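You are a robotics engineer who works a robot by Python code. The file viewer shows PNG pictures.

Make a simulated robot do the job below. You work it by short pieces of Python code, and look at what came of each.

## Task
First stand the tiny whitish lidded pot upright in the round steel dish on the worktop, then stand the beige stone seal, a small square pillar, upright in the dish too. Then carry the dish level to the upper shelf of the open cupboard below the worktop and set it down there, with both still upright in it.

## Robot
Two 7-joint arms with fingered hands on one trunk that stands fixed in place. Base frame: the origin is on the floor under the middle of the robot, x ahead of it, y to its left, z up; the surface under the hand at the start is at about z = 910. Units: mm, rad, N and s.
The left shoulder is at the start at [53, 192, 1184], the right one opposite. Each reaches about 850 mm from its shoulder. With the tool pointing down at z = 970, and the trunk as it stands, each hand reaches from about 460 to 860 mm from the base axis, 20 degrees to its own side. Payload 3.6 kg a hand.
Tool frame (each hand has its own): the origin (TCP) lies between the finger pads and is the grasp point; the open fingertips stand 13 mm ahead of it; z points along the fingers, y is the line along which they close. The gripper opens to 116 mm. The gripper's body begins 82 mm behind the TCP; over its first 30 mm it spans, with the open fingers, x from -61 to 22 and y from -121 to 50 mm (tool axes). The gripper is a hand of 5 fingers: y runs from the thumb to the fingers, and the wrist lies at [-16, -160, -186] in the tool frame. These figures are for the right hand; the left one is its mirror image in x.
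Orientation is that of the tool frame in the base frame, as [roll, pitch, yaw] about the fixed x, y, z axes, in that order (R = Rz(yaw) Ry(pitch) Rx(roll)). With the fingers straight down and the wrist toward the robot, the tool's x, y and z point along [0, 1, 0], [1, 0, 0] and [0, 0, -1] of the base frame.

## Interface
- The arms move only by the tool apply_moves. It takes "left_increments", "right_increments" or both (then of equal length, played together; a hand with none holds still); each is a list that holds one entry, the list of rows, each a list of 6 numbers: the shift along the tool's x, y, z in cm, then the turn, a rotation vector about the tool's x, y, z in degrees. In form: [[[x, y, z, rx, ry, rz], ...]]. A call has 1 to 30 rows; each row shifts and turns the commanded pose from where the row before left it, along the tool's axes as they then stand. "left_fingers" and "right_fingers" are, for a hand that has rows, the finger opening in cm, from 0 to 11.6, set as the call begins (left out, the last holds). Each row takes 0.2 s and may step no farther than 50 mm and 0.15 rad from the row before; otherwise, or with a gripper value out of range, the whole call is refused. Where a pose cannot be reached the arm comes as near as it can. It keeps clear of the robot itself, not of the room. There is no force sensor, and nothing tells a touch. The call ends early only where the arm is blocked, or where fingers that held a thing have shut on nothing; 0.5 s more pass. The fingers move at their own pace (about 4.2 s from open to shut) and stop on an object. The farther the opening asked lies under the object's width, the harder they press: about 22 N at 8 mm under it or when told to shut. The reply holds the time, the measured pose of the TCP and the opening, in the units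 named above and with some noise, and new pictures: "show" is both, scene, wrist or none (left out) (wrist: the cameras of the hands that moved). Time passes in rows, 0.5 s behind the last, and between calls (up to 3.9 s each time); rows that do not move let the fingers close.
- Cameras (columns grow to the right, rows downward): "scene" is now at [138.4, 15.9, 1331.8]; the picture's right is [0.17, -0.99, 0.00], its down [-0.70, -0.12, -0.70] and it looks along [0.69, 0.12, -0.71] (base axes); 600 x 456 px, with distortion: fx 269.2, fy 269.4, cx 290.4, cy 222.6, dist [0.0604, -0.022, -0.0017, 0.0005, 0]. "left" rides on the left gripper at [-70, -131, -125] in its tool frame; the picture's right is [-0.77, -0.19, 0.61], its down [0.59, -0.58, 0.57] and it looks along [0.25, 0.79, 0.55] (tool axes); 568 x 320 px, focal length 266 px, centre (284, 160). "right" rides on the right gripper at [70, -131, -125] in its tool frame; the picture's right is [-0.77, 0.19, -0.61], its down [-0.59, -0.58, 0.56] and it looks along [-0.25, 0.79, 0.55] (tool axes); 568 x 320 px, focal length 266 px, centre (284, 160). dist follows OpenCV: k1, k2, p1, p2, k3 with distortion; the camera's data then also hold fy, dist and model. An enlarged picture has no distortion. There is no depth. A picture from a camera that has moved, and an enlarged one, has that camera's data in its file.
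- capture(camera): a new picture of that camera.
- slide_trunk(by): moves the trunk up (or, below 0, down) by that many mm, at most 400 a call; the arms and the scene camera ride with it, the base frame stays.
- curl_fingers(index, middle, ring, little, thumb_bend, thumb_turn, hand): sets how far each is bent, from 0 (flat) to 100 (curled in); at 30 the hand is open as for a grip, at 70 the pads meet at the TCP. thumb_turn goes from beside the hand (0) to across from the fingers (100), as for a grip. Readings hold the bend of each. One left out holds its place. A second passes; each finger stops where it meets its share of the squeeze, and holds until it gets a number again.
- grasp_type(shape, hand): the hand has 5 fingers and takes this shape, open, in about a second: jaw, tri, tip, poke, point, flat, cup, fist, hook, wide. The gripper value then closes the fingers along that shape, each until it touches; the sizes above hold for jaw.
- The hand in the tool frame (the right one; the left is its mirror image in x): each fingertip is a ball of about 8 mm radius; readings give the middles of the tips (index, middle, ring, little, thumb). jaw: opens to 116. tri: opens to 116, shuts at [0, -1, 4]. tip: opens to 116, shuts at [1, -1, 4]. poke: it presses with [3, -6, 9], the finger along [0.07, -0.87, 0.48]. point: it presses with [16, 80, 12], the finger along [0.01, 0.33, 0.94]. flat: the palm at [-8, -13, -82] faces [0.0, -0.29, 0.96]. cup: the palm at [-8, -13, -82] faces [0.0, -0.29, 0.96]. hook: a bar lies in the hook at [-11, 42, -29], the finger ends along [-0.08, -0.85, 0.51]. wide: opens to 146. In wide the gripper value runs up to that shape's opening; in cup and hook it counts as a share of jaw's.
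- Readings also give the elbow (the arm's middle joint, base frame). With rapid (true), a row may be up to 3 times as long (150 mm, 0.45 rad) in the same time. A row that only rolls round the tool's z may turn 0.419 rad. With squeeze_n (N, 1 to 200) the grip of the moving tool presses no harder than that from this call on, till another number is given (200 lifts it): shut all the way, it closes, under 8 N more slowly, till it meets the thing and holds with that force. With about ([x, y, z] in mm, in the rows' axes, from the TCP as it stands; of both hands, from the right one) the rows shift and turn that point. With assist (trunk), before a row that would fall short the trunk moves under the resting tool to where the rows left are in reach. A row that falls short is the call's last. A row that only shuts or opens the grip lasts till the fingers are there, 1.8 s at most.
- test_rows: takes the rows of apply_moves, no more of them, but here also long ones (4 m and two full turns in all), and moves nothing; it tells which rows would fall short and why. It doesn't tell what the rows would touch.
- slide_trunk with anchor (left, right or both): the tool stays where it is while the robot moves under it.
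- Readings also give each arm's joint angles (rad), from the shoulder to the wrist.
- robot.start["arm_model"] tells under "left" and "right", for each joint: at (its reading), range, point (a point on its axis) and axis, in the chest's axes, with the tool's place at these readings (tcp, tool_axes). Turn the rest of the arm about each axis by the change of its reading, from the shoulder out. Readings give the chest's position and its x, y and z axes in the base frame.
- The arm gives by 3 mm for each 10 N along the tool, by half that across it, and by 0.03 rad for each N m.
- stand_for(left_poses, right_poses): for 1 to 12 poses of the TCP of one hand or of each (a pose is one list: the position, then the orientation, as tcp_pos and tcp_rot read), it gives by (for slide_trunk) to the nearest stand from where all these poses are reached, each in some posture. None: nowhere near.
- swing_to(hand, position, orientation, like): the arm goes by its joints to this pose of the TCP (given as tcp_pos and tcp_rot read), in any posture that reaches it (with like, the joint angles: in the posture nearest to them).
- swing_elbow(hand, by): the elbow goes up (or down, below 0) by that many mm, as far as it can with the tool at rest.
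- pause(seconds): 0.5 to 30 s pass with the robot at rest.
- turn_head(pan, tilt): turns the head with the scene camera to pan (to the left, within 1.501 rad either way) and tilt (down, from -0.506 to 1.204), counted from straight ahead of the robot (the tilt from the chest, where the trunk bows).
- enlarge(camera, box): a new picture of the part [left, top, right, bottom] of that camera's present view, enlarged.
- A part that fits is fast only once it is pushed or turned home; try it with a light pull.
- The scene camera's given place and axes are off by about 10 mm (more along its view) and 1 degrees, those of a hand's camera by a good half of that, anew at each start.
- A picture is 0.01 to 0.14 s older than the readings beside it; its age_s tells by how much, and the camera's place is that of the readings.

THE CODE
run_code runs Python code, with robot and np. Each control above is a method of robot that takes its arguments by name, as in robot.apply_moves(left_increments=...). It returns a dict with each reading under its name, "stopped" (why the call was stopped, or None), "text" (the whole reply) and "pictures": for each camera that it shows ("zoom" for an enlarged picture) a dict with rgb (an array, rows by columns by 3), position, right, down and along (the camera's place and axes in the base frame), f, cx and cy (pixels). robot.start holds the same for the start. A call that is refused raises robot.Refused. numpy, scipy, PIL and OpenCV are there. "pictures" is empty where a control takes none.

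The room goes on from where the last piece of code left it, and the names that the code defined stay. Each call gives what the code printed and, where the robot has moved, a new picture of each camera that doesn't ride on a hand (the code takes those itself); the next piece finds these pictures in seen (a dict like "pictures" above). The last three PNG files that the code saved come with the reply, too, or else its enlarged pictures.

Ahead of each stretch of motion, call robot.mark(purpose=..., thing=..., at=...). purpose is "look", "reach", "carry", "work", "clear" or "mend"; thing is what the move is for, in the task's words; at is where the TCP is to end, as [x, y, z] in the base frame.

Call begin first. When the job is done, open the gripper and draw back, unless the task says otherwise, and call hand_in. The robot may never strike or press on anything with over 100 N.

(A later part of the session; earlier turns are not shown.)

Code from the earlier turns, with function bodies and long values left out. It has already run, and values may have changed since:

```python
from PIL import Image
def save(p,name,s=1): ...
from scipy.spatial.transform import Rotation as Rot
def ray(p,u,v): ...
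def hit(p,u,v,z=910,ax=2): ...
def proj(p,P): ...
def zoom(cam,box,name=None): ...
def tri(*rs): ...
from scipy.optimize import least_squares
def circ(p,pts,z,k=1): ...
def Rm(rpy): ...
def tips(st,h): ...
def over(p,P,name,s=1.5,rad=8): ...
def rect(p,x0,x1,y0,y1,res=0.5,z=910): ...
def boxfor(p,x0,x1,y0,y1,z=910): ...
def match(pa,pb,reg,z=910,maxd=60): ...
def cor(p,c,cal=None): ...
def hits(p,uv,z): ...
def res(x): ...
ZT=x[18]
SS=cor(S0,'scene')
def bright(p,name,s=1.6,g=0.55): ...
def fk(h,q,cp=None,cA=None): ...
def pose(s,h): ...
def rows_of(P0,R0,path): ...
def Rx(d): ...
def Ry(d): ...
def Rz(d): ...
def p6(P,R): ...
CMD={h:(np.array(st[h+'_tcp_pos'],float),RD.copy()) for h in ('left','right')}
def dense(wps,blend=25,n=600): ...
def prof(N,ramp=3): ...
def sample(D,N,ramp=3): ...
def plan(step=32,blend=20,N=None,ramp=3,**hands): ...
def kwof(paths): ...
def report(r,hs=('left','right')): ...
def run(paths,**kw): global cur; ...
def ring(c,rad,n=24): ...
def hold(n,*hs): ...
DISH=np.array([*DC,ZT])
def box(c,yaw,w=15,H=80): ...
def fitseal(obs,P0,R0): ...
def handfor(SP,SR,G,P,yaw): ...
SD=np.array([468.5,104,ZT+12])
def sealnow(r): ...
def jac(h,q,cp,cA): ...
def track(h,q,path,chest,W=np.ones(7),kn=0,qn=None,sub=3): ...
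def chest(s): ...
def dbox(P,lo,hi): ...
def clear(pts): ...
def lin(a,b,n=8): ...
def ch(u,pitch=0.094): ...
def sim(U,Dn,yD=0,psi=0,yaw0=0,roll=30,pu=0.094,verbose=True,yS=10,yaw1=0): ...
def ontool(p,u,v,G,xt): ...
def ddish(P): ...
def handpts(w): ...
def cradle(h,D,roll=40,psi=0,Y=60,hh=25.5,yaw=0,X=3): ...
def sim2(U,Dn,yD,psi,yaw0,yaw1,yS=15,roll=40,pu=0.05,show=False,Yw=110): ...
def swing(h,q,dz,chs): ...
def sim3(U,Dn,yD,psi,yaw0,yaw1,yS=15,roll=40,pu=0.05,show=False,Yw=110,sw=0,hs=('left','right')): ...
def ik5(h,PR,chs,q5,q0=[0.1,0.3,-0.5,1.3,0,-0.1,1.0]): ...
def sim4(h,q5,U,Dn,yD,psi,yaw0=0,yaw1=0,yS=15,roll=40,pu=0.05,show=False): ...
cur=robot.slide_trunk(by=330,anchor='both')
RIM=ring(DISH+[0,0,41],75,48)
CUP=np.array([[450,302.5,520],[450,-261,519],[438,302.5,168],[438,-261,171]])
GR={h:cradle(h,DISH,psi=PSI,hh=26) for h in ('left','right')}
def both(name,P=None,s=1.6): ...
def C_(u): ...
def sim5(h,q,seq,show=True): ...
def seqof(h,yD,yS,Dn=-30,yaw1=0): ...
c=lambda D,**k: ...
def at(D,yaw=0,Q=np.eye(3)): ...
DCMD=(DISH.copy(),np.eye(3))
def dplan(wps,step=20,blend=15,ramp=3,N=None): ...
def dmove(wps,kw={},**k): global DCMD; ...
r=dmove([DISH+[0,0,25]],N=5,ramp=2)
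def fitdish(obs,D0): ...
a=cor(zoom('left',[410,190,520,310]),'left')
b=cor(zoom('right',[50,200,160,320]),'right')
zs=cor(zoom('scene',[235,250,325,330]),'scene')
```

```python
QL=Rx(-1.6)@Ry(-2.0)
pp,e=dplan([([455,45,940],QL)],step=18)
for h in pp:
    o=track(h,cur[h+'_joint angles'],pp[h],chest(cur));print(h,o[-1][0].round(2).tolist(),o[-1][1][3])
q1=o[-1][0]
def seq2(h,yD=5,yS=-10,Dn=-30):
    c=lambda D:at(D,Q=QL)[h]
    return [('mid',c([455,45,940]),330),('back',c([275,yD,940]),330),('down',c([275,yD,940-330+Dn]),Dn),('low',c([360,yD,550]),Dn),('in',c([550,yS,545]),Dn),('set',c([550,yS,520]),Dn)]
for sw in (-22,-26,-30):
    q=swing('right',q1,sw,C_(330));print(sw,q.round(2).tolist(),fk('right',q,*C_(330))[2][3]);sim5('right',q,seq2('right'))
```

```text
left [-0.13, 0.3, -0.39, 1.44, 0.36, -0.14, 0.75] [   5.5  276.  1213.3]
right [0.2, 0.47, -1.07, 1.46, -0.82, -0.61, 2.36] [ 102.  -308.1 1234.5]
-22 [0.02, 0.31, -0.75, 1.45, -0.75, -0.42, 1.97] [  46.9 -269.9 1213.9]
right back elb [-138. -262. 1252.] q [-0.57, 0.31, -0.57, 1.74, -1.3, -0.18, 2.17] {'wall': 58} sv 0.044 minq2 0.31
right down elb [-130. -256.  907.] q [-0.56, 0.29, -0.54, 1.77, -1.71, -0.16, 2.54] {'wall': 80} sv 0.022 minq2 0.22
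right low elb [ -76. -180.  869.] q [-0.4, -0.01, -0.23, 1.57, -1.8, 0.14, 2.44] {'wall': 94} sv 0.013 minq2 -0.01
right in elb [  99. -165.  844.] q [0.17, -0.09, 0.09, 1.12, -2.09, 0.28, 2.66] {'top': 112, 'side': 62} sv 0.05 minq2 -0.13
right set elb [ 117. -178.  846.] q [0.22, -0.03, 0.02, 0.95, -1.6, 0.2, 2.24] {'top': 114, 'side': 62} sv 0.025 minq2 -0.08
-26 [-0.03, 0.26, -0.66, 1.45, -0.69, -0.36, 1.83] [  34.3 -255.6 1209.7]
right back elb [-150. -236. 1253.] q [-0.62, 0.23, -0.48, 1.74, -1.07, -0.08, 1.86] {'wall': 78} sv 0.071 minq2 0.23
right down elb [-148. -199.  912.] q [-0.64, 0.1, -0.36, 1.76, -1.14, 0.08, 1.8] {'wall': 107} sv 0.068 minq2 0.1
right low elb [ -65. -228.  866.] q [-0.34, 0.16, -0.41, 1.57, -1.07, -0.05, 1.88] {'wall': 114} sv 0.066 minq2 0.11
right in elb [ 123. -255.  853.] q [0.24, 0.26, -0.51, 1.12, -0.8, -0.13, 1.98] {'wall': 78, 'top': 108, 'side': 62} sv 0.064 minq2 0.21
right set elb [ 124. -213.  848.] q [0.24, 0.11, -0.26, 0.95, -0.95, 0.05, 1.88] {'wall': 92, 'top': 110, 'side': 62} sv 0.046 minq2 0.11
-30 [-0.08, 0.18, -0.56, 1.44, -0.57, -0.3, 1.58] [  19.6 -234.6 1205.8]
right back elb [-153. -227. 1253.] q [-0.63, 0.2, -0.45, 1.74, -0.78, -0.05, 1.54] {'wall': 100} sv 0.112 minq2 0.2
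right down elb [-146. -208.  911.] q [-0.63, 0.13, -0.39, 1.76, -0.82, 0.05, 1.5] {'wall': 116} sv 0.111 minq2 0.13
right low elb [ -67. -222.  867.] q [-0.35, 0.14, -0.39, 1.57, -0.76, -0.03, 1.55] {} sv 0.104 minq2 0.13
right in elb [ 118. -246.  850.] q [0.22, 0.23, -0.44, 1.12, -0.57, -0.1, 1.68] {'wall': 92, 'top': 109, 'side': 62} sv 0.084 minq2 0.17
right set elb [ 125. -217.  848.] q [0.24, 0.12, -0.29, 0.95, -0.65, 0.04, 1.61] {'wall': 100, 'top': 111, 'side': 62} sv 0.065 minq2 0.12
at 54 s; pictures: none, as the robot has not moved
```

```python
r=dmove([([457,32,940],QL)],step=18)
both('b.png',ring(DCMD[0]+[3,1,39],75,48),1.6)
for sw in (-30,-33,-36):
    q=swing('right',cur['right_joint angles'],sw,chest(cur));print(sw,q.round(2).tolist(),fk('right',q,*chest(cur))[2][3])
cur=robot.swing_elbow(hand='right',by=-33);report(cur)
both('a.png',ring(DCMD[0]+[3,1,39],75,48),1.6)
```

```text
t 56.4 stopped None chest [1.5, -0.1, 1515.0] [1.0, 0.0, -0.0015]
left [449.1  95.  962.1] err [ 2.5  3.  -1.9] [0.2 0.6 0.4] w 85.6 elbow [4.3, 261.8, 1211.1] 
  q [-0.122, 0.258, -0.365, 1.428, 0.333, -0.164, 0.733] bend [41.0, 41.0, 95.0, 96.0, 40.0, 99.0] 
  tips [[-10.2, 48.7, 3.5], [10.7, 49.6, 5.3], [25.0, -25.7, -51.4], [36.9, -28.7, -60.1], [1.1, -50.5, 5.4]]
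right [446.7 -30.3 966.2] err [ 0.1 -3.7 -1.1] [-0.2  0.1 -0.2] w 80.3 elbow [103.4, -319.2, 1240.7] 
  q [0.209, 0.504, -1.07, 1.459, -0.82, -0.593, 2.391] bend [38.0, 45.0, 96.0, 97.0, 43.0, 100.0] 
  tips [[8.6, 54.0, 4.4], [-8.3, 44.1, 3.7], [-24.7, -27.1, -52.5], [-37.0, -29.4, -61.0], [-0.7, -48.6, 4.8]]
-30 [-0.04, 0.27, -0.62, 1.45, -0.63, -0.33, 1.74] [  31.2 -259.2 1209. ]
-33 [-0.07, 0.21, -0.54, 1.45, -0.52, -0.29, 1.55] [  21.7 -244.8 1206.1]
-36 [-0.12, 0.12, -0.42, 1.44, -0.25, -0.25, 1.14] [   8.4 -218.4 1203. ]
t 57.6 stopped None chest [0.4, -0.1, 1516.3] [1.0, 0.0, -0.0015]
left [448.9  94.7 961.9] err [ 2.3  2.7 -2.1] [0.2 0.6 0.4] w 85.6 elbow [7.1, 261.3, 1210.9] 
  q [-0.122, 0.258, -0.367, 1.426, 0.333, -0.164, 0.733] bend [41.0, 41.0, 95.0, 96.0, 40.0, 99.0] 
  tips [[-8.8, 49.9, 3.6], [10.7, 49.6, 5.3], [25.0, -25.7, -51.4], [36.9, -28.7, -60.1], [1.1, -50.5, 5.4]]
right [446.6 -30.5 965.8] err [ 0.  -3.9 -1.5] [-0.3  0.3 -0.2] w 80.3 elbow [39.8, -267.1, 1214.7] 
  q [-0.016, 0.304, -0.67, 1.449, -0.677, -0.358, 1.848] bend [38.0, 45.0, 96.0, 97.0, 43.0, 100.0] 
  tips [[8.6, 54.0, 4.4], [-8.3, 44.1, 3.7], [-24.7, -27.1, -52.5], [-37.0, -29.4, -61.0], [-0.7, -48.6, 4.8]]
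at 58 s; pictures: scene, b.png, a.png
```

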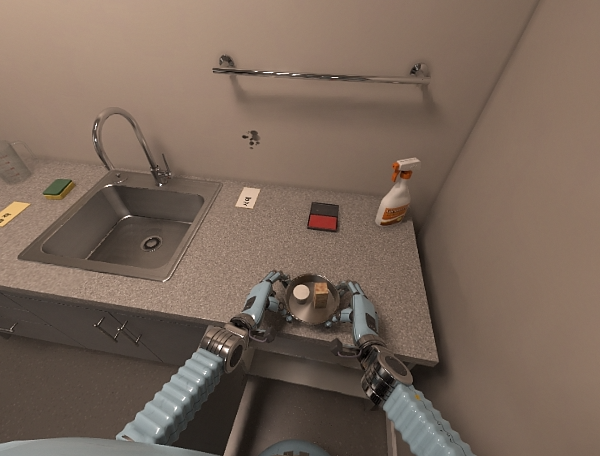

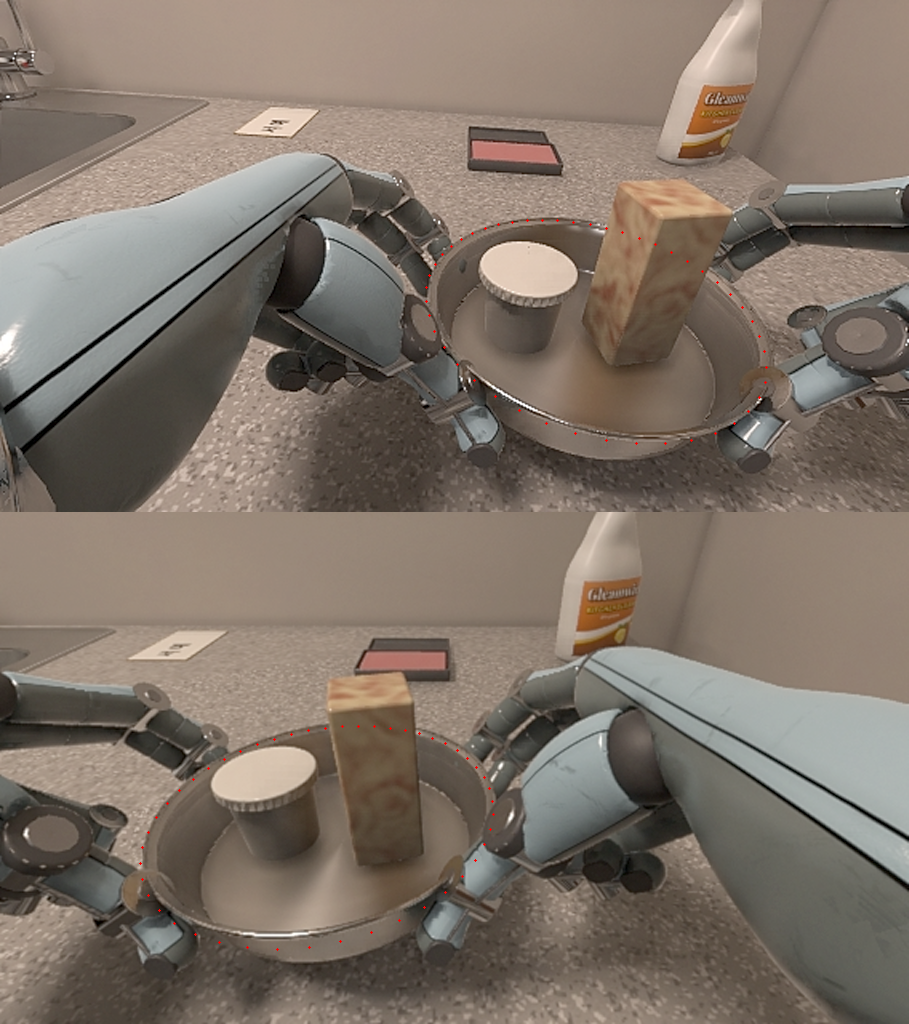

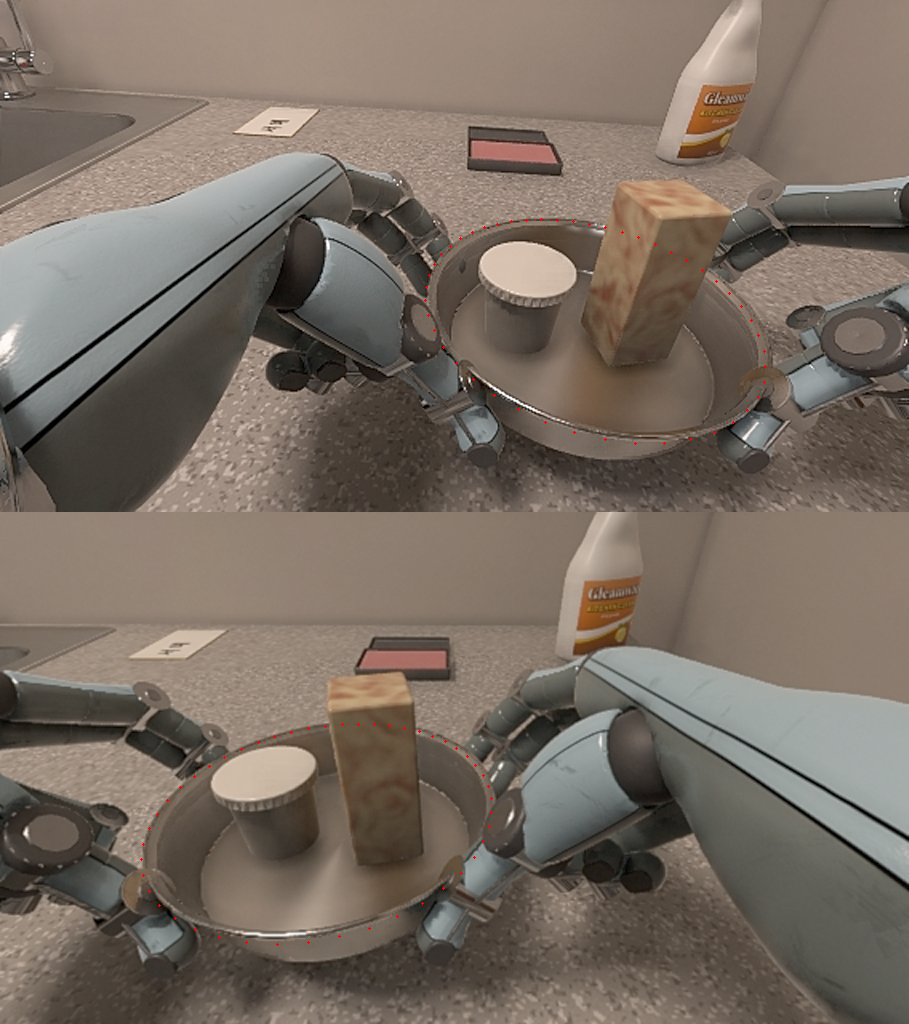

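```python
def seq2(h,yD=5,yS=-10,Dn=-30,Q=QL):
    c=lambda D:at(D,Q=Q)[h]
    return [('mid',CMD[h],330),('back',c([272,yD,940]),330),('down',c([272,yD,940-330+Dn]),Dn),('low',c([360,yD,550]),Dn),('in',c([550,yS,545]),Dn),('set',c([550,yS,520]),Dn)]
for h in GR: sim5(h,cur[h+'_joint angles'],seq2(h,yD=-5))
q=swing('right',cur['right_joint angles'],-8,chest(cur));print(q.round(2).tolist());sim5('right',q,seq2('right',yD=-5))
def autodish(D0,x0=np.zeros(5),name='a.png'):
    from scipy.ndimage import map_coordinates as mc
    ps=[cor(zoom('left',[250,100,500,300]),'left'),cor(zoom('right',[70,90,320,290]),'right')]
    Image.fromarray(np.vstack([bright(p,None,2,.7) for p in ps])).save(name)
    return ps
ps=autodish(DCMD[0])
```

```text
left back elb [-151.  232. 1253.] q [-0.62, 0.21, -0.44, 1.7, 0.2, 0.01, 0.63] {} sv 0.138 minq2 0.21
left down elb [-139.  233.  908.] q [-0.6, 0.21, -0.44, 1.73, 0.19, 0.08, 0.61] {'door': 60} sv 0.163 minq2 0.21
left low elb [-62. 231. 865.] q [-0.33, 0.17, -0.39, 1.53, 0.22, 0.02, 0.65] {'door': 50} sv 0.148 minq2 0.17
left in elb [117. 221. 847.] q [0.22, 0.14, -0.34, 1.06, 0.31, -0.03, 0.73] {'door': 46, 'top': 116} sv 0.098 minq2 0.13
left set elb [138. 217. 851.] q [0.29, 0.13, -0.39, 0.88, 0.33, 0.09, 0.76] {'door': 46, 'top': 118} sv 0.078 minq2 0.13
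right back elb [-153. -240. 1256.] q [-0.63, 0.24, -0.46, 1.75, -1.07, -0.06, 1.87] {'wall': 68} sv 0.071 minq2 0.24
right down elb [-150. -203.  914.] q [-0.65, 0.11, -0.34, 1.77, -1.14, 0.1, 1.8] {'wall': 102} sv 0.07 minq2 0.11
right low elb [ -66. -235.  868.] q [-0.34, 0.19, -0.4, 1.57, -1.06, -0.04, 1.9] {'wall': 107} sv 0.067 minq2 0.13
right in elb [ 124. -255.  853.] q [0.24, 0.26, -0.51, 1.12, -0.81, -0.13, 1.99] {'wall': 75, 'top': 108, 'side': 62} sv 0.064 minq2 0.23
right set elb [ 124. -213.  848.] q [0.24, 0.1, -0.26, 0.95, -0.97, 0.05, 1.89] {'wall': 92, 'top': 110, 'side': 62} sv 0.045 minq2 0.1
[-0.11, 0.14, -0.44, 1.44, -0.31, -0.26, 1.24]
right back elb [-157. -230. 1256.] q [-0.64, 0.21, -0.43, 1.75, -0.42, -0.03, 1.19] {'wall': 110} sv 0.136 minq2 0.15
right down elb [-147. -220.  913.] q [-0.63, 0.17, -0.39, 1.77, -0.44, 0.05, 1.16] {'wall': 113} sv 0.15 minq2 0.17
right low elb [ -68. -228.  868.] q [-0.35, 0.16, -0.37, 1.57, -0.4, -0.02, 1.21] {'wall': 115} sv 0.139 minq2 0.16
right in elb [ 114. -238.  848.] q [0.21, 0.19, -0.39, 1.12, -0.26, -0.09, 1.31] {'wall': 101, 'top': 109, 'side': 62} sv 0.104 minq2 0.17
right set elb [ 126. -219.  849.] q [0.25, 0.13, -0.31, 0.95, -0.3, 0.03, 1.28] {'wall': 107, 'top': 112, 'side': 62} sv 0.084 minq2 0.13
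at 58 s; pictures: a.png
```

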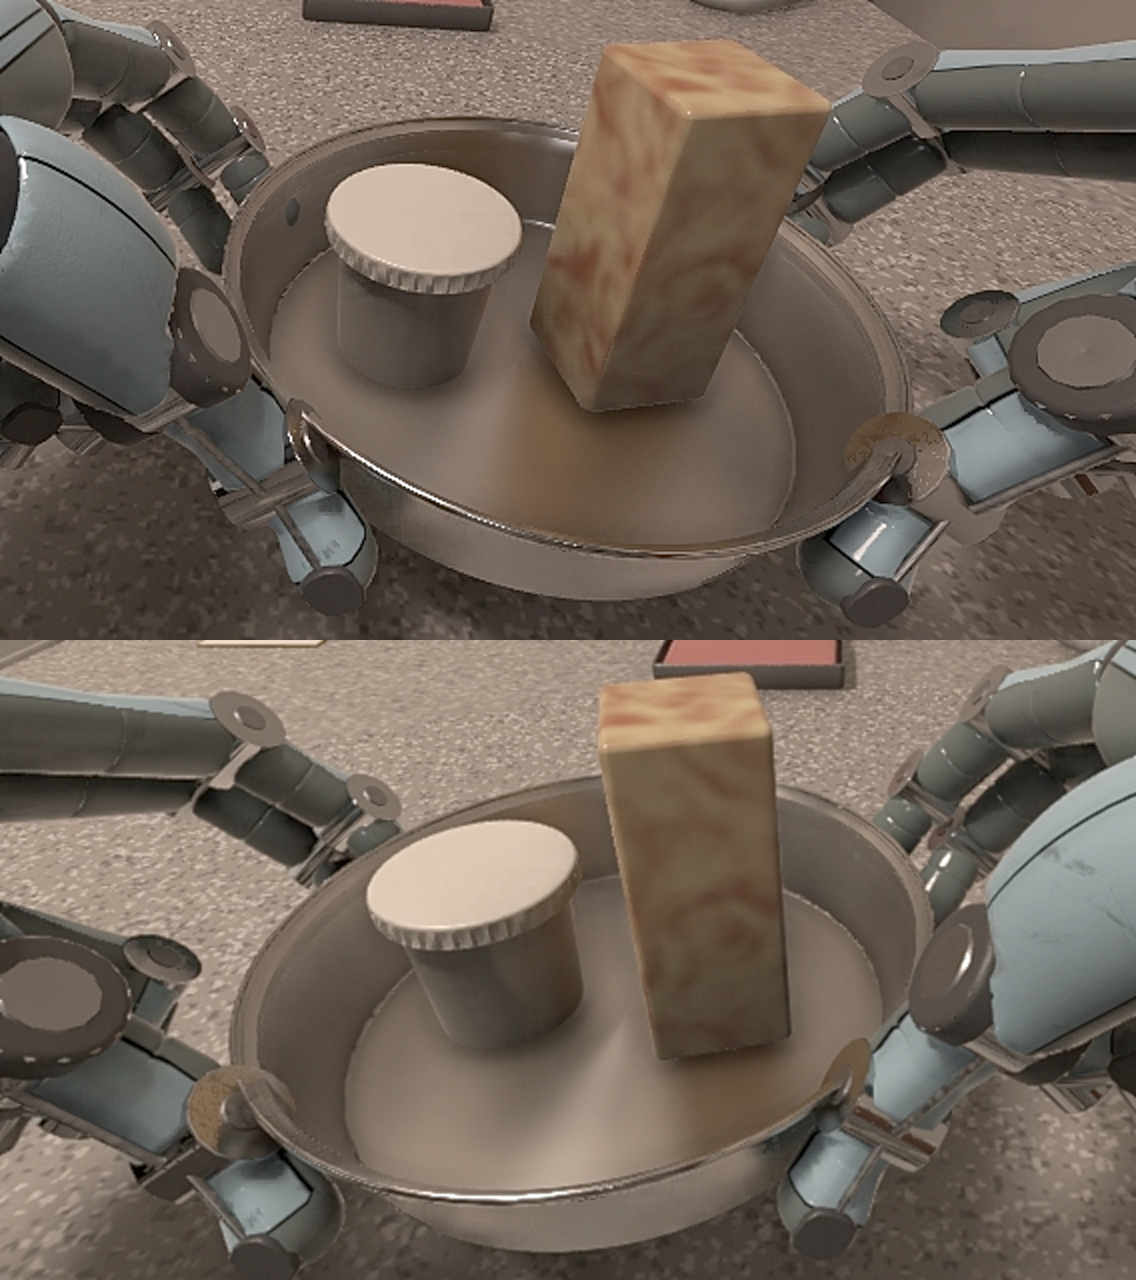

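```python
RL_=[(222,275),(245,200),(310,147),(400,121),(480,117),(560,124),(830,245),(880,305),(908,375),(780,545),(700,558),(600,556),(500,533),(400,490),(250,360)]
RR_=[(230,400),(250,325),(320,250),(420,187),(520,152),(590,138),(830,162),(890,212),(760,508),(660,542),(540,562),(430,561),(330,535)]
fitdish([(ps[0],2,RL_),(ps[1],2,RR_)],DCMD[0])
r=dmove([[272,-5,940]],step=22)
both('a.png',ring(DCMD[0]+[3,1,39],75,48),1.6)
for h in GR: sim5(h,cur[h+'_joint angles'],seq2(h,yD=-5)[1:])
```

```text
dish base [458.8  31.3 940.3] tilt about x,y [-1.1  0.6] rms 0.79
t 60.5 stopped None chest [-0.1, 0.2, 1516.9] [1.0, 0.0, -0.0011]
left [259.7  57.4 960.2] err [-1.9  2.4 -3.8] [-0.1  0.2  0.6] w 86.0 elbow [-149.8, 228.1, 1255.8] 
  q [-0.627, 0.208, -0.44, 1.698, 0.215, 0.021, 0.614] bend [41.0, 41.0, 95.0, 96.0, 40.0, 99.0] 
  tips [[-9.6, 49.7, 3.3], [10.7, 49.6, 5.3], [25.0, -25.7, -51.4], [36.9, -28.7, -60.1], [1.1, -50.5, 5.4]]
right [263.4 -68.3 965.7] err [ 1.8 -4.7 -1.6] [-0.3  0.1 -0. ] w 80.3 elbow [-153.4, -244.4, 1253.3] 
  q [-0.623, 0.251, -0.463, 1.749, -1.019, -0.063, 1.827] bend [38.0, 45.0, 96.0, 97.0, 42.0, 100.0] 
  tips [[8.6, 54.0, 4.4], [-8.3, 44.1, 3.7], [-24.7, -27.1, -52.5], [-37.0, -29.4, -61.0], [-1.7, -49.2, 4.1]]
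left down elb [-139.  234.  908.] q [-0.6, 0.21, -0.44, 1.73, 0.2, 0.08, 0.6] {'door': 59} sv 0.162 minq2 0.21
left low elb [-62. 231. 865.] q [-0.33, 0.17, -0.39, 1.53, 0.23, 0.02, 0.63] {'door': 50} sv 0.147 minq2 0.17
left in elb [117. 221. 847.] q [0.22, 0.13, -0.34, 1.06, 0.32, -0.03, 0.71] {'door': 46, 'top': 116} sv 0.097 minq2 0.13
left set elb [138. 217. 851.] q [0.29, 0.13, -0.4, 0.88, 0.35, 0.09, 0.74] {'door': 46, 'top': 118} sv 0.078 minq2 0.13
right down elb [-150. -206.  914.] q [-0.65, 0.12, -0.35, 1.77, -1.08, 0.09, 1.76] {'wall': 104} sv 0.077 minq2 0.12
right low elb [ -66. -234.  868.] q [-0.35, 0.18, -0.4, 1.57, -1.02, -0.04, 1.84] {'wall': 108} sv 0.074 minq2 0.14
right in elb [ 123. -254.  853.] q [0.24, 0.26, -0.5, 1.12, -0.77, -0.13, 1.94] {'wall': 78, 'top': 108, 'side': 62} sv 0.066 minq2 0.22
right set elb [ 124. -213.  848.] q [0.24, 0.11, -0.27, 0.95, -0.92, 0.05, 1.85] {'wall': 93, 'top': 110, 'side': 62} sv 0.048 minq2 0.11
at 60 s; pictures: scene, a.png
```

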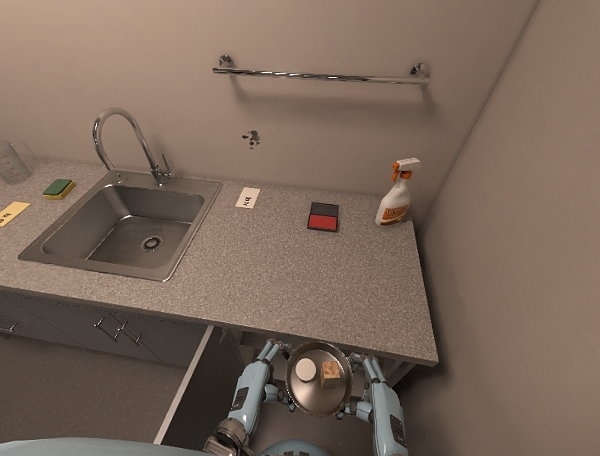

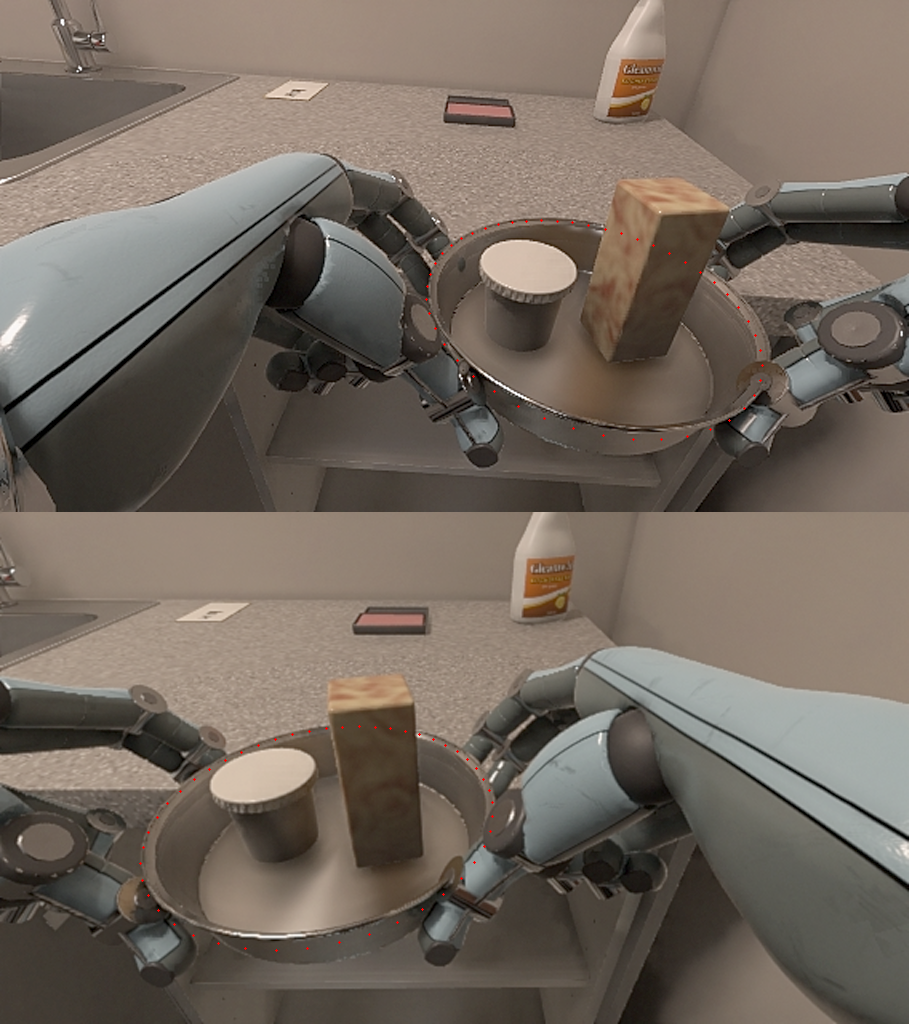

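```python
S2=cor(seen['scene'],'scene')
print('base front',[hit(SS,290,442,z).round() for z in (100,200,300,400)],[hit(S2,295,440,z).round() for z in (100,200,300,400)])
print('edge',hit(S2,300,336,ZT),'rim far',hit(S2,320,342,981))
P0={h:pose(cur,h)[0] for h in GR}
cur=robot.slide_trunk(by=-360)
d=np.mean([pose(cur,h)[0]-P0[h] for h in GR],0);print('moved',d,cur['stopped'],cur['trunk travel left (down, up)'])
DCMD=(DCMD[0]+[0,0,-360],DCMD[1])
for h in GR: CMD[h]=at(DCMD[0],Q=DCMD[1])[h]
report(cur)
both('a.png',np.r_[ring(DCMD[0]+[3,1,39],75,48),np.linspace(CUP[0],CUP[1],30)],2)
```

```text
base front [array([236.,  51., 100.]), array([228.,  48., 200.]), array([219.,  46., 300.]), array([211.,  43., 400.])] [array([237.,  38., 100.]), array([228.,  37., 200.]), array([219.,  36., 300.]), array([210.,  35., 400.])]
edge [376.7  50.5 910.8] rim far [344.7  -1.9 981. ]
moved [  -0.9    0.6 -358.3] None [-348.0, 414.0]
t 65.3 stopped None chest [35.2, 0.2, 1156.4] [0.9932, 0.0, -0.1164]
left [259.9  58.4 602.7] err [-1.7  3.4 -1.3] [0.  0.2 0.5] w 86.1 elbow [-141.1, 235.1, 908.4] 
  q [-0.599, 0.218, -0.443, 1.728, 0.325, 0.086, 0.49] bend [41.0, 41.0, 95.0, 96.0, 40.0, 99.0] 
  tips [[-8.8, 48.9, 4.8], [10.7, 49.6, 5.3], [25.0, -25.7, -51.4], [36.9, -28.7, -60.1], [1.1, -50.5, 5.4]]
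right [261.3 -68.1 606.6] err [-0.3 -4.5 -0.7] [-0.3  0.3  0. ] w 80.3 elbow [-144.9, -226.1, 910.8] 
  q [-0.628, 0.187, -0.396, 1.772, -0.305, 0.031, 1.035] bend [38.0, 45.0, 96.0, 97.0, 42.0, 100.0] 
  tips [[8.6, 54.0, 4.4], [-8.3, 44.1, 3.7], [-24.7, -27.1, -52.5], [-37.0, -29.4, -61.0], [-1.7, -49.2, 4.1]]
at 65 s; pictures: scene, a.png
```

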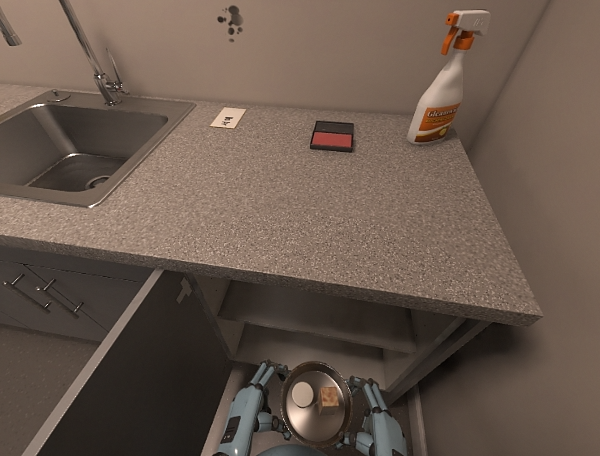

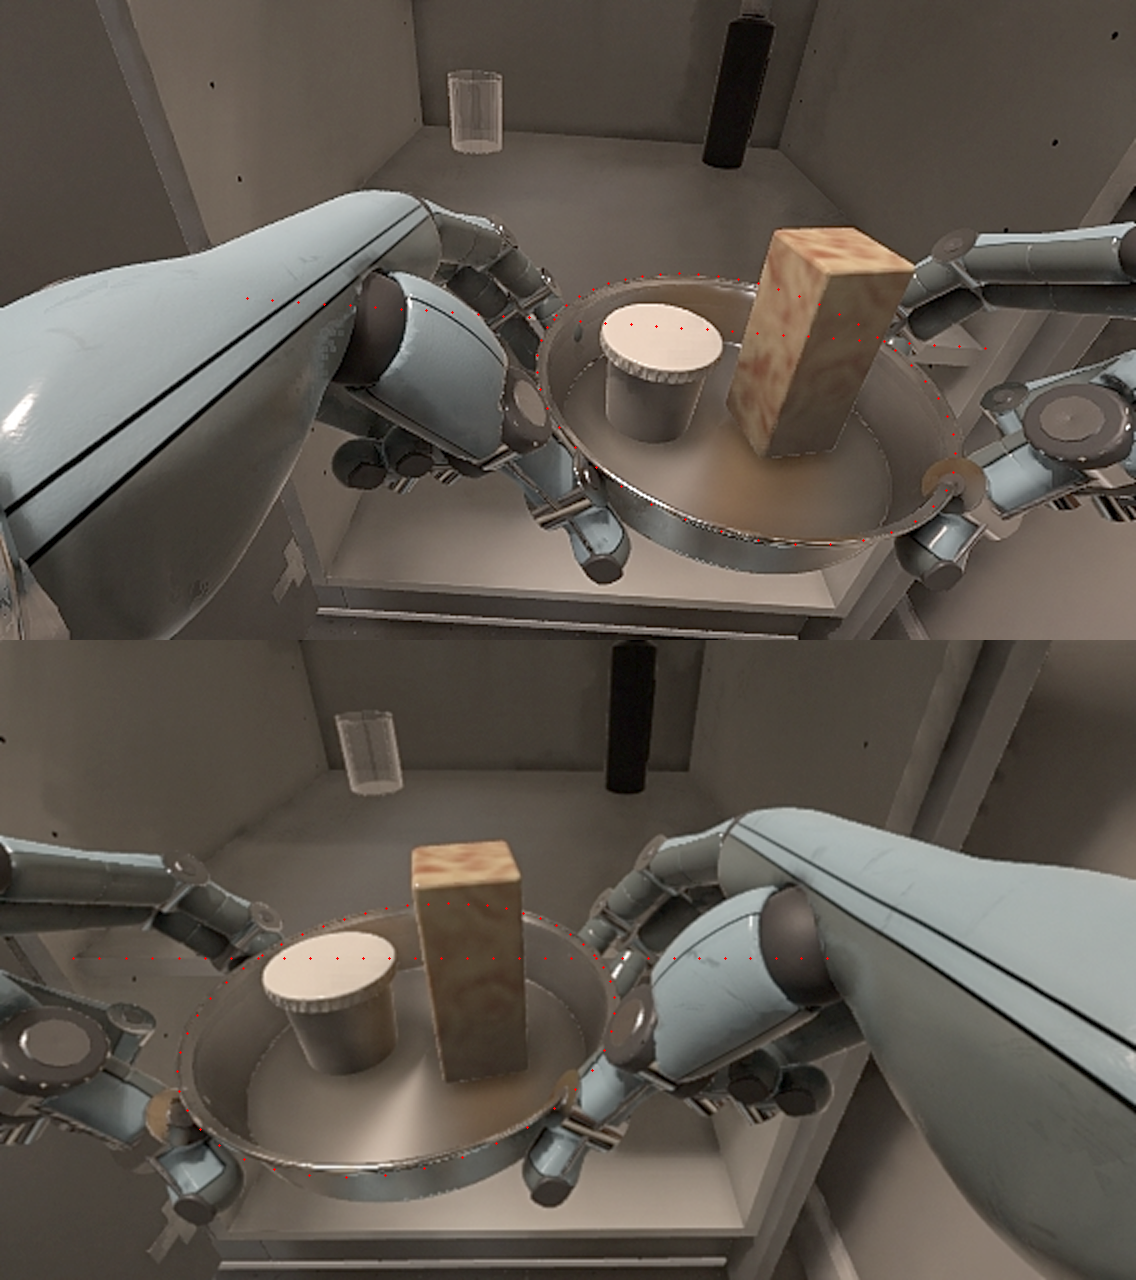

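```python
print('glass',hit(p_left,476/2,153/2,520),'bottle',hit(p_left,722/2,167/2,520))
a=cor(zoom('left',[450,150,530,195]),'left');b=cor(zoom('right',[10,135,90,180]),'right')
Image.fromarray(np.vstack([over(a,CUP[:2],None,2,.5),over(b,CUP[:2],None,2,.5)])).save('a.png')
pp,e=dplan([[360,-5,555],[548,-10,545],[548,-10,530]],step=22,blend=8)
print(robot.test_rows(**kwof(pp))['text'])
pp2,e=dplan([[360,-5,555],[548,-10,545],[548,-10,514]],step=22,blend=8)
print(robot.test_rows(**kwof(pp2))['text'])
for h in pp2:
    o=track(h,cur[h+'_joint angles'],pp2[h],chest(cur));cl=[clear(x[1]) for x in o];print(h,o[-1][0].round(2).tolist(),{k:int(min(c_[k] for c_ in cl)) for k in cl[0]})
```

```text
glass [848.2 197.7 520. ] bottle [ 860.9 -146.   520. ]
every row is in reach
left fingertips at the last pose, as now bent (base frame): [[585.0, 51.0, 556.0], [584.0, 65.0, 544.0], [498.0, 97.0, 573.0], [492.0, 111.0, 572.0], [486.0, 38.0, 547.0]]
right fingertips at the last pose, as now bent (base frame): [[594.0, -72.0, 562.0], [581.0, -84.0, 551.0], [501.0, -116.0, 582.0], [496.0, -129.0, 581.0], [491.0, -58.0, 552.0]]
every row is in reach
left fingertips at the last pose, as now bent (base frame): [[586.0, 51.0, 541.0], [584.0, 65.0, 528.0], [499.0, 97.0, 557.0], [493.0, 111.0, 556.0], [487.0, 38.0, 531.0]]
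right fingertips at the last pose, as now bent (base frame): [[594.0, -72.0, 546.0], [581.0, -84.0, 535.0], [501.0, -116.0, 566.0], [496.0, -130.0, 565.0], [492.0, -58.0, 536.0]]
left [0.31, 0.14, -0.44, 0.83, 0.48, 0.14, 0.66] {'wall': 477, 'door': 46, 'top': 120, 'side': 341}
right [0.26, 0.12, -0.31, 0.91, -0.17, 0.06, 1.14] {'wall': 104, 'door': 394, 'top': 114, 'side': 62}
at 65 s; pictures: scene, a.png
```

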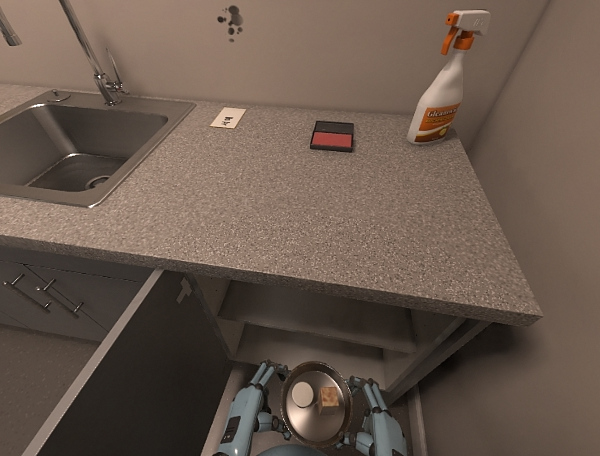

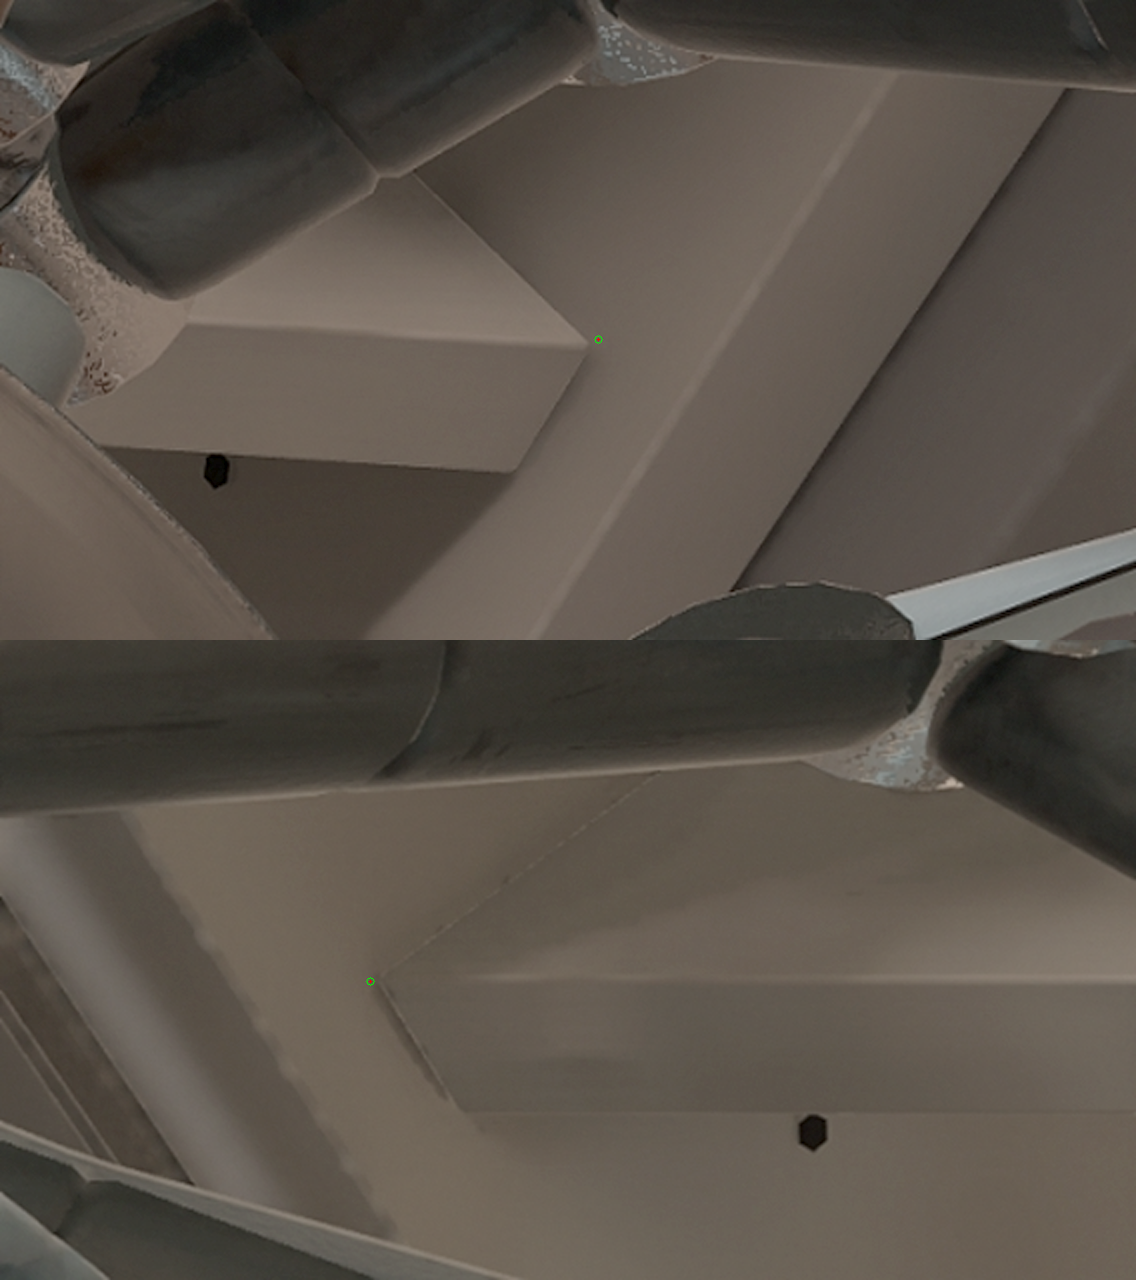

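```python
r=dmove([[400,-7,552],[552,-10,542],[552,-10,529]],step=22,blend=8)
ps=autodish(DCMD[0],name='b.png')
Image.fromarray(np.vstack([over(p,ring(DCMD[0]+[2,0,41],75,48),None,2,.3) for p in ps])).save('b.png')
```

```text
t 69.0 stopped None chest [35.7, 0.2, 1156.4] [0.9932, 0.0, -0.1168]
left [539.9  52.6 550.9] err [-1.7  2.6 -2.1] [-0.1  0.3  0.4] w 86.0 elbow [132.3, 220.2, 850.2] 
  q [0.267, 0.143, -0.387, 0.93, 0.476, 0.054, 0.616] bend [41.0, 41.0, 95.0, 96.0, 40.0, 99.0] 
  tips [[-10.1, 50.6, 4.2], [10.7, 49.6, 5.3], [25.0, -25.7, -51.4], [36.9, -28.7, -60.1], [1.1, -50.5, 5.4]]
right [542.7 -73.5 554. ] err [ 1.1 -4.9 -2.3] [-0.3  0.3  0. ] w 80.4 elbow [124.1, -227.6, 852.4] 
  q [0.243, 0.162, -0.349, 0.998, -0.089, -0.014, 1.11] bend [38.0, 45.0, 96.0, 97.0, 42.0, 100.0] 
  tips [[10.1, 54.5, 4.0], [-8.3, 44.1, 3.7], [-24.7, -27.1, -52.5], [-37.0, -29.4, -61.0], [-1.7, -49.2, 4.1]]
at 69 s; pictures: scene, b.png
```

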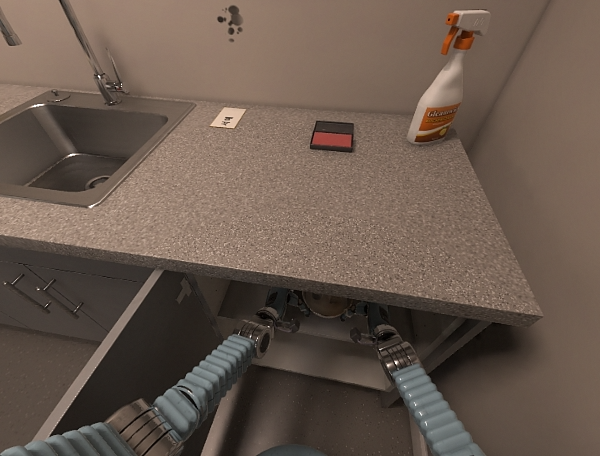

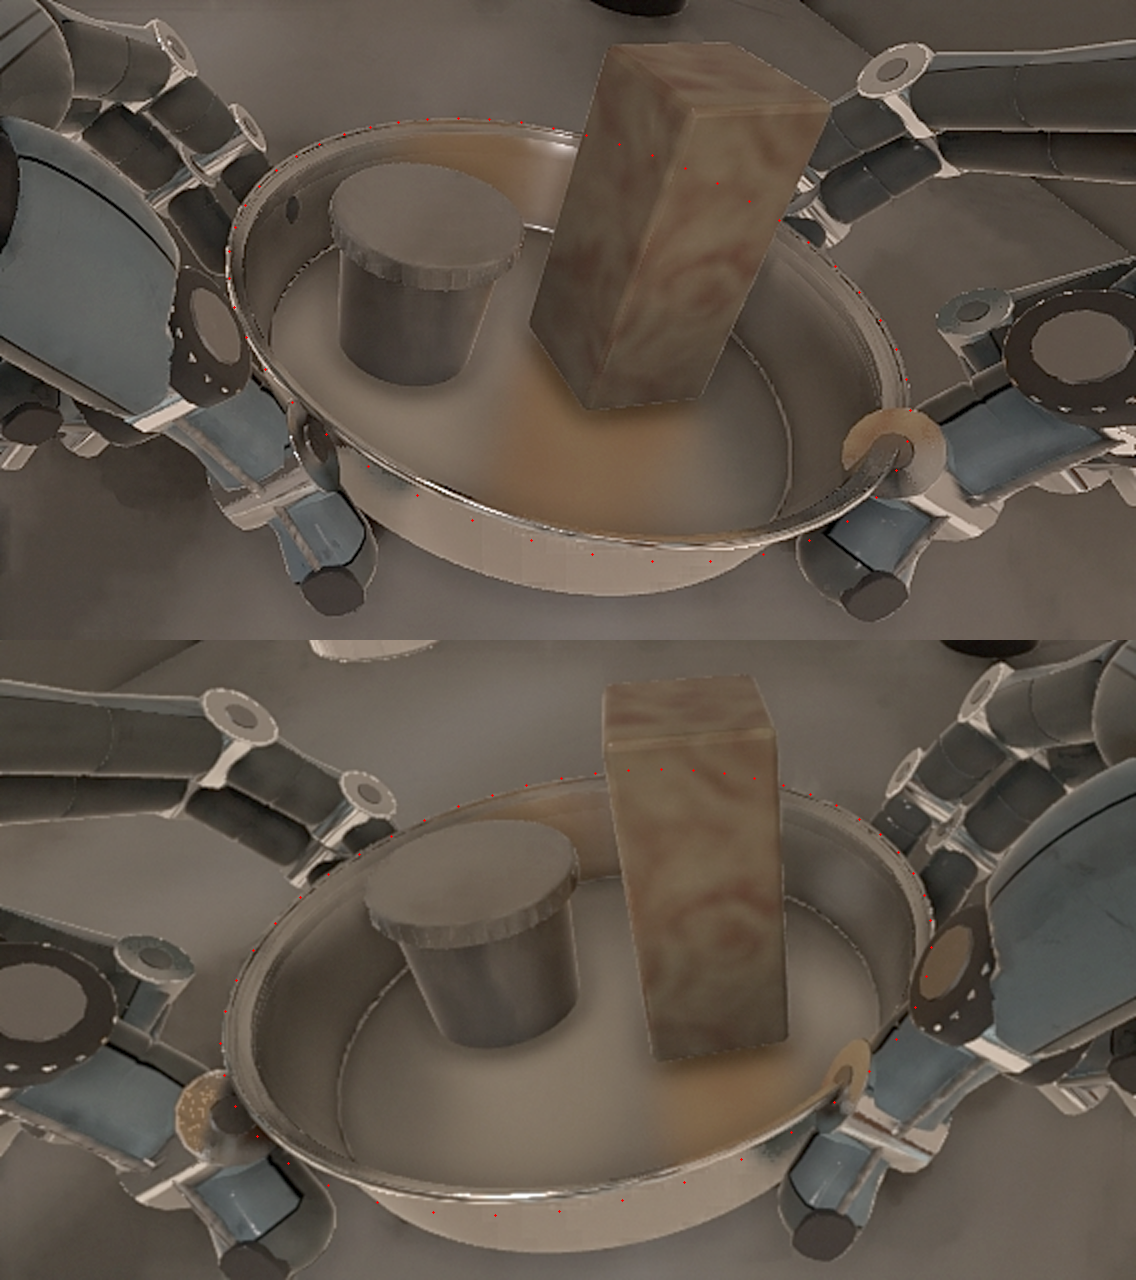

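```python
x=fitdish([(ps[0],2,[(226,275),(248,200),(312,148),(400,122),(480,119),(560,128),(825,250),(878,315),(905,385),(780,538),(700,550),(600,546),(500,520),(400,477),(255,360)]),(ps[1],2,[(223,400),(245,320),(320,243),(420,182),(520,148),(590,136),(830,164),(890,214),(760,505),(660,540),(540,562),(430,559),(330,533)])],DCMD[0])
Qf=Rot.from_rotvec(-np.clip([x[3],x[4],0],-.03,.03)).as_matrix()@QL
zf=float(np.clip(519.3-x[2]-1.5,515,520));print(zf)
r=dmove([([552,-10,zf],Qf)],N=5,ramp=2)
ps=autodish(DCMD[0],name='b.png')
Image.fromarray(np.vstack([over(p,ring([552+x[0],-10+x[1],519.3+41],75,48),None,2,.3) for p in ps])).save('b.png')
```

```text
dish base [554.5  -9.8 529.2] tilt about x,y [-0.5  0.7] rms 0.74
517.6281003116532
t 70.5 stopped None chest [35.1, 0.2, 1156.4] [0.9932, -0.0001, -0.1163]
left [540.1  53.4 539.5] err [-1.2  3.6 -2.5] [-0.   0.   0.3] w 85.4 elbow [142.9, 215.3, 854.4] 
  q [0.298, 0.138, -0.422, 0.838, 0.482, 0.136, 0.627] bend [41.0, 41.0, 95.0, 96.0, 40.0, 99.0] 
  tips [[-10.4, 48.8, 4.1], [10.7, 49.6, 5.3], [25.0, -25.7, -51.4], [36.9, -28.7, -60.1], [1.1, -50.5, 5.4]]
right [541.6 -72.9 543.4] err [ 0.4 -4.1 -0.9] [-0.3  0.2  0.3] w 80.3 elbow [133.0, -224.4, 851.2] 
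  q [0.265, 0.145, -0.333, 0.902, -0.094, 0.073, 1.101] bend [38.0, 45.0, 96.0, 97.0, 42.0, 100.0] 
  tips [[10.2, 53.5, 4.4], [-8.3, 44.1, 3.7], [-24.7, -27.1, -52.5], [-37.0, -29.4, -61.0], [-1.7, -49.2, 4.1]]
at 70 s; pictures: scene, b.png
```

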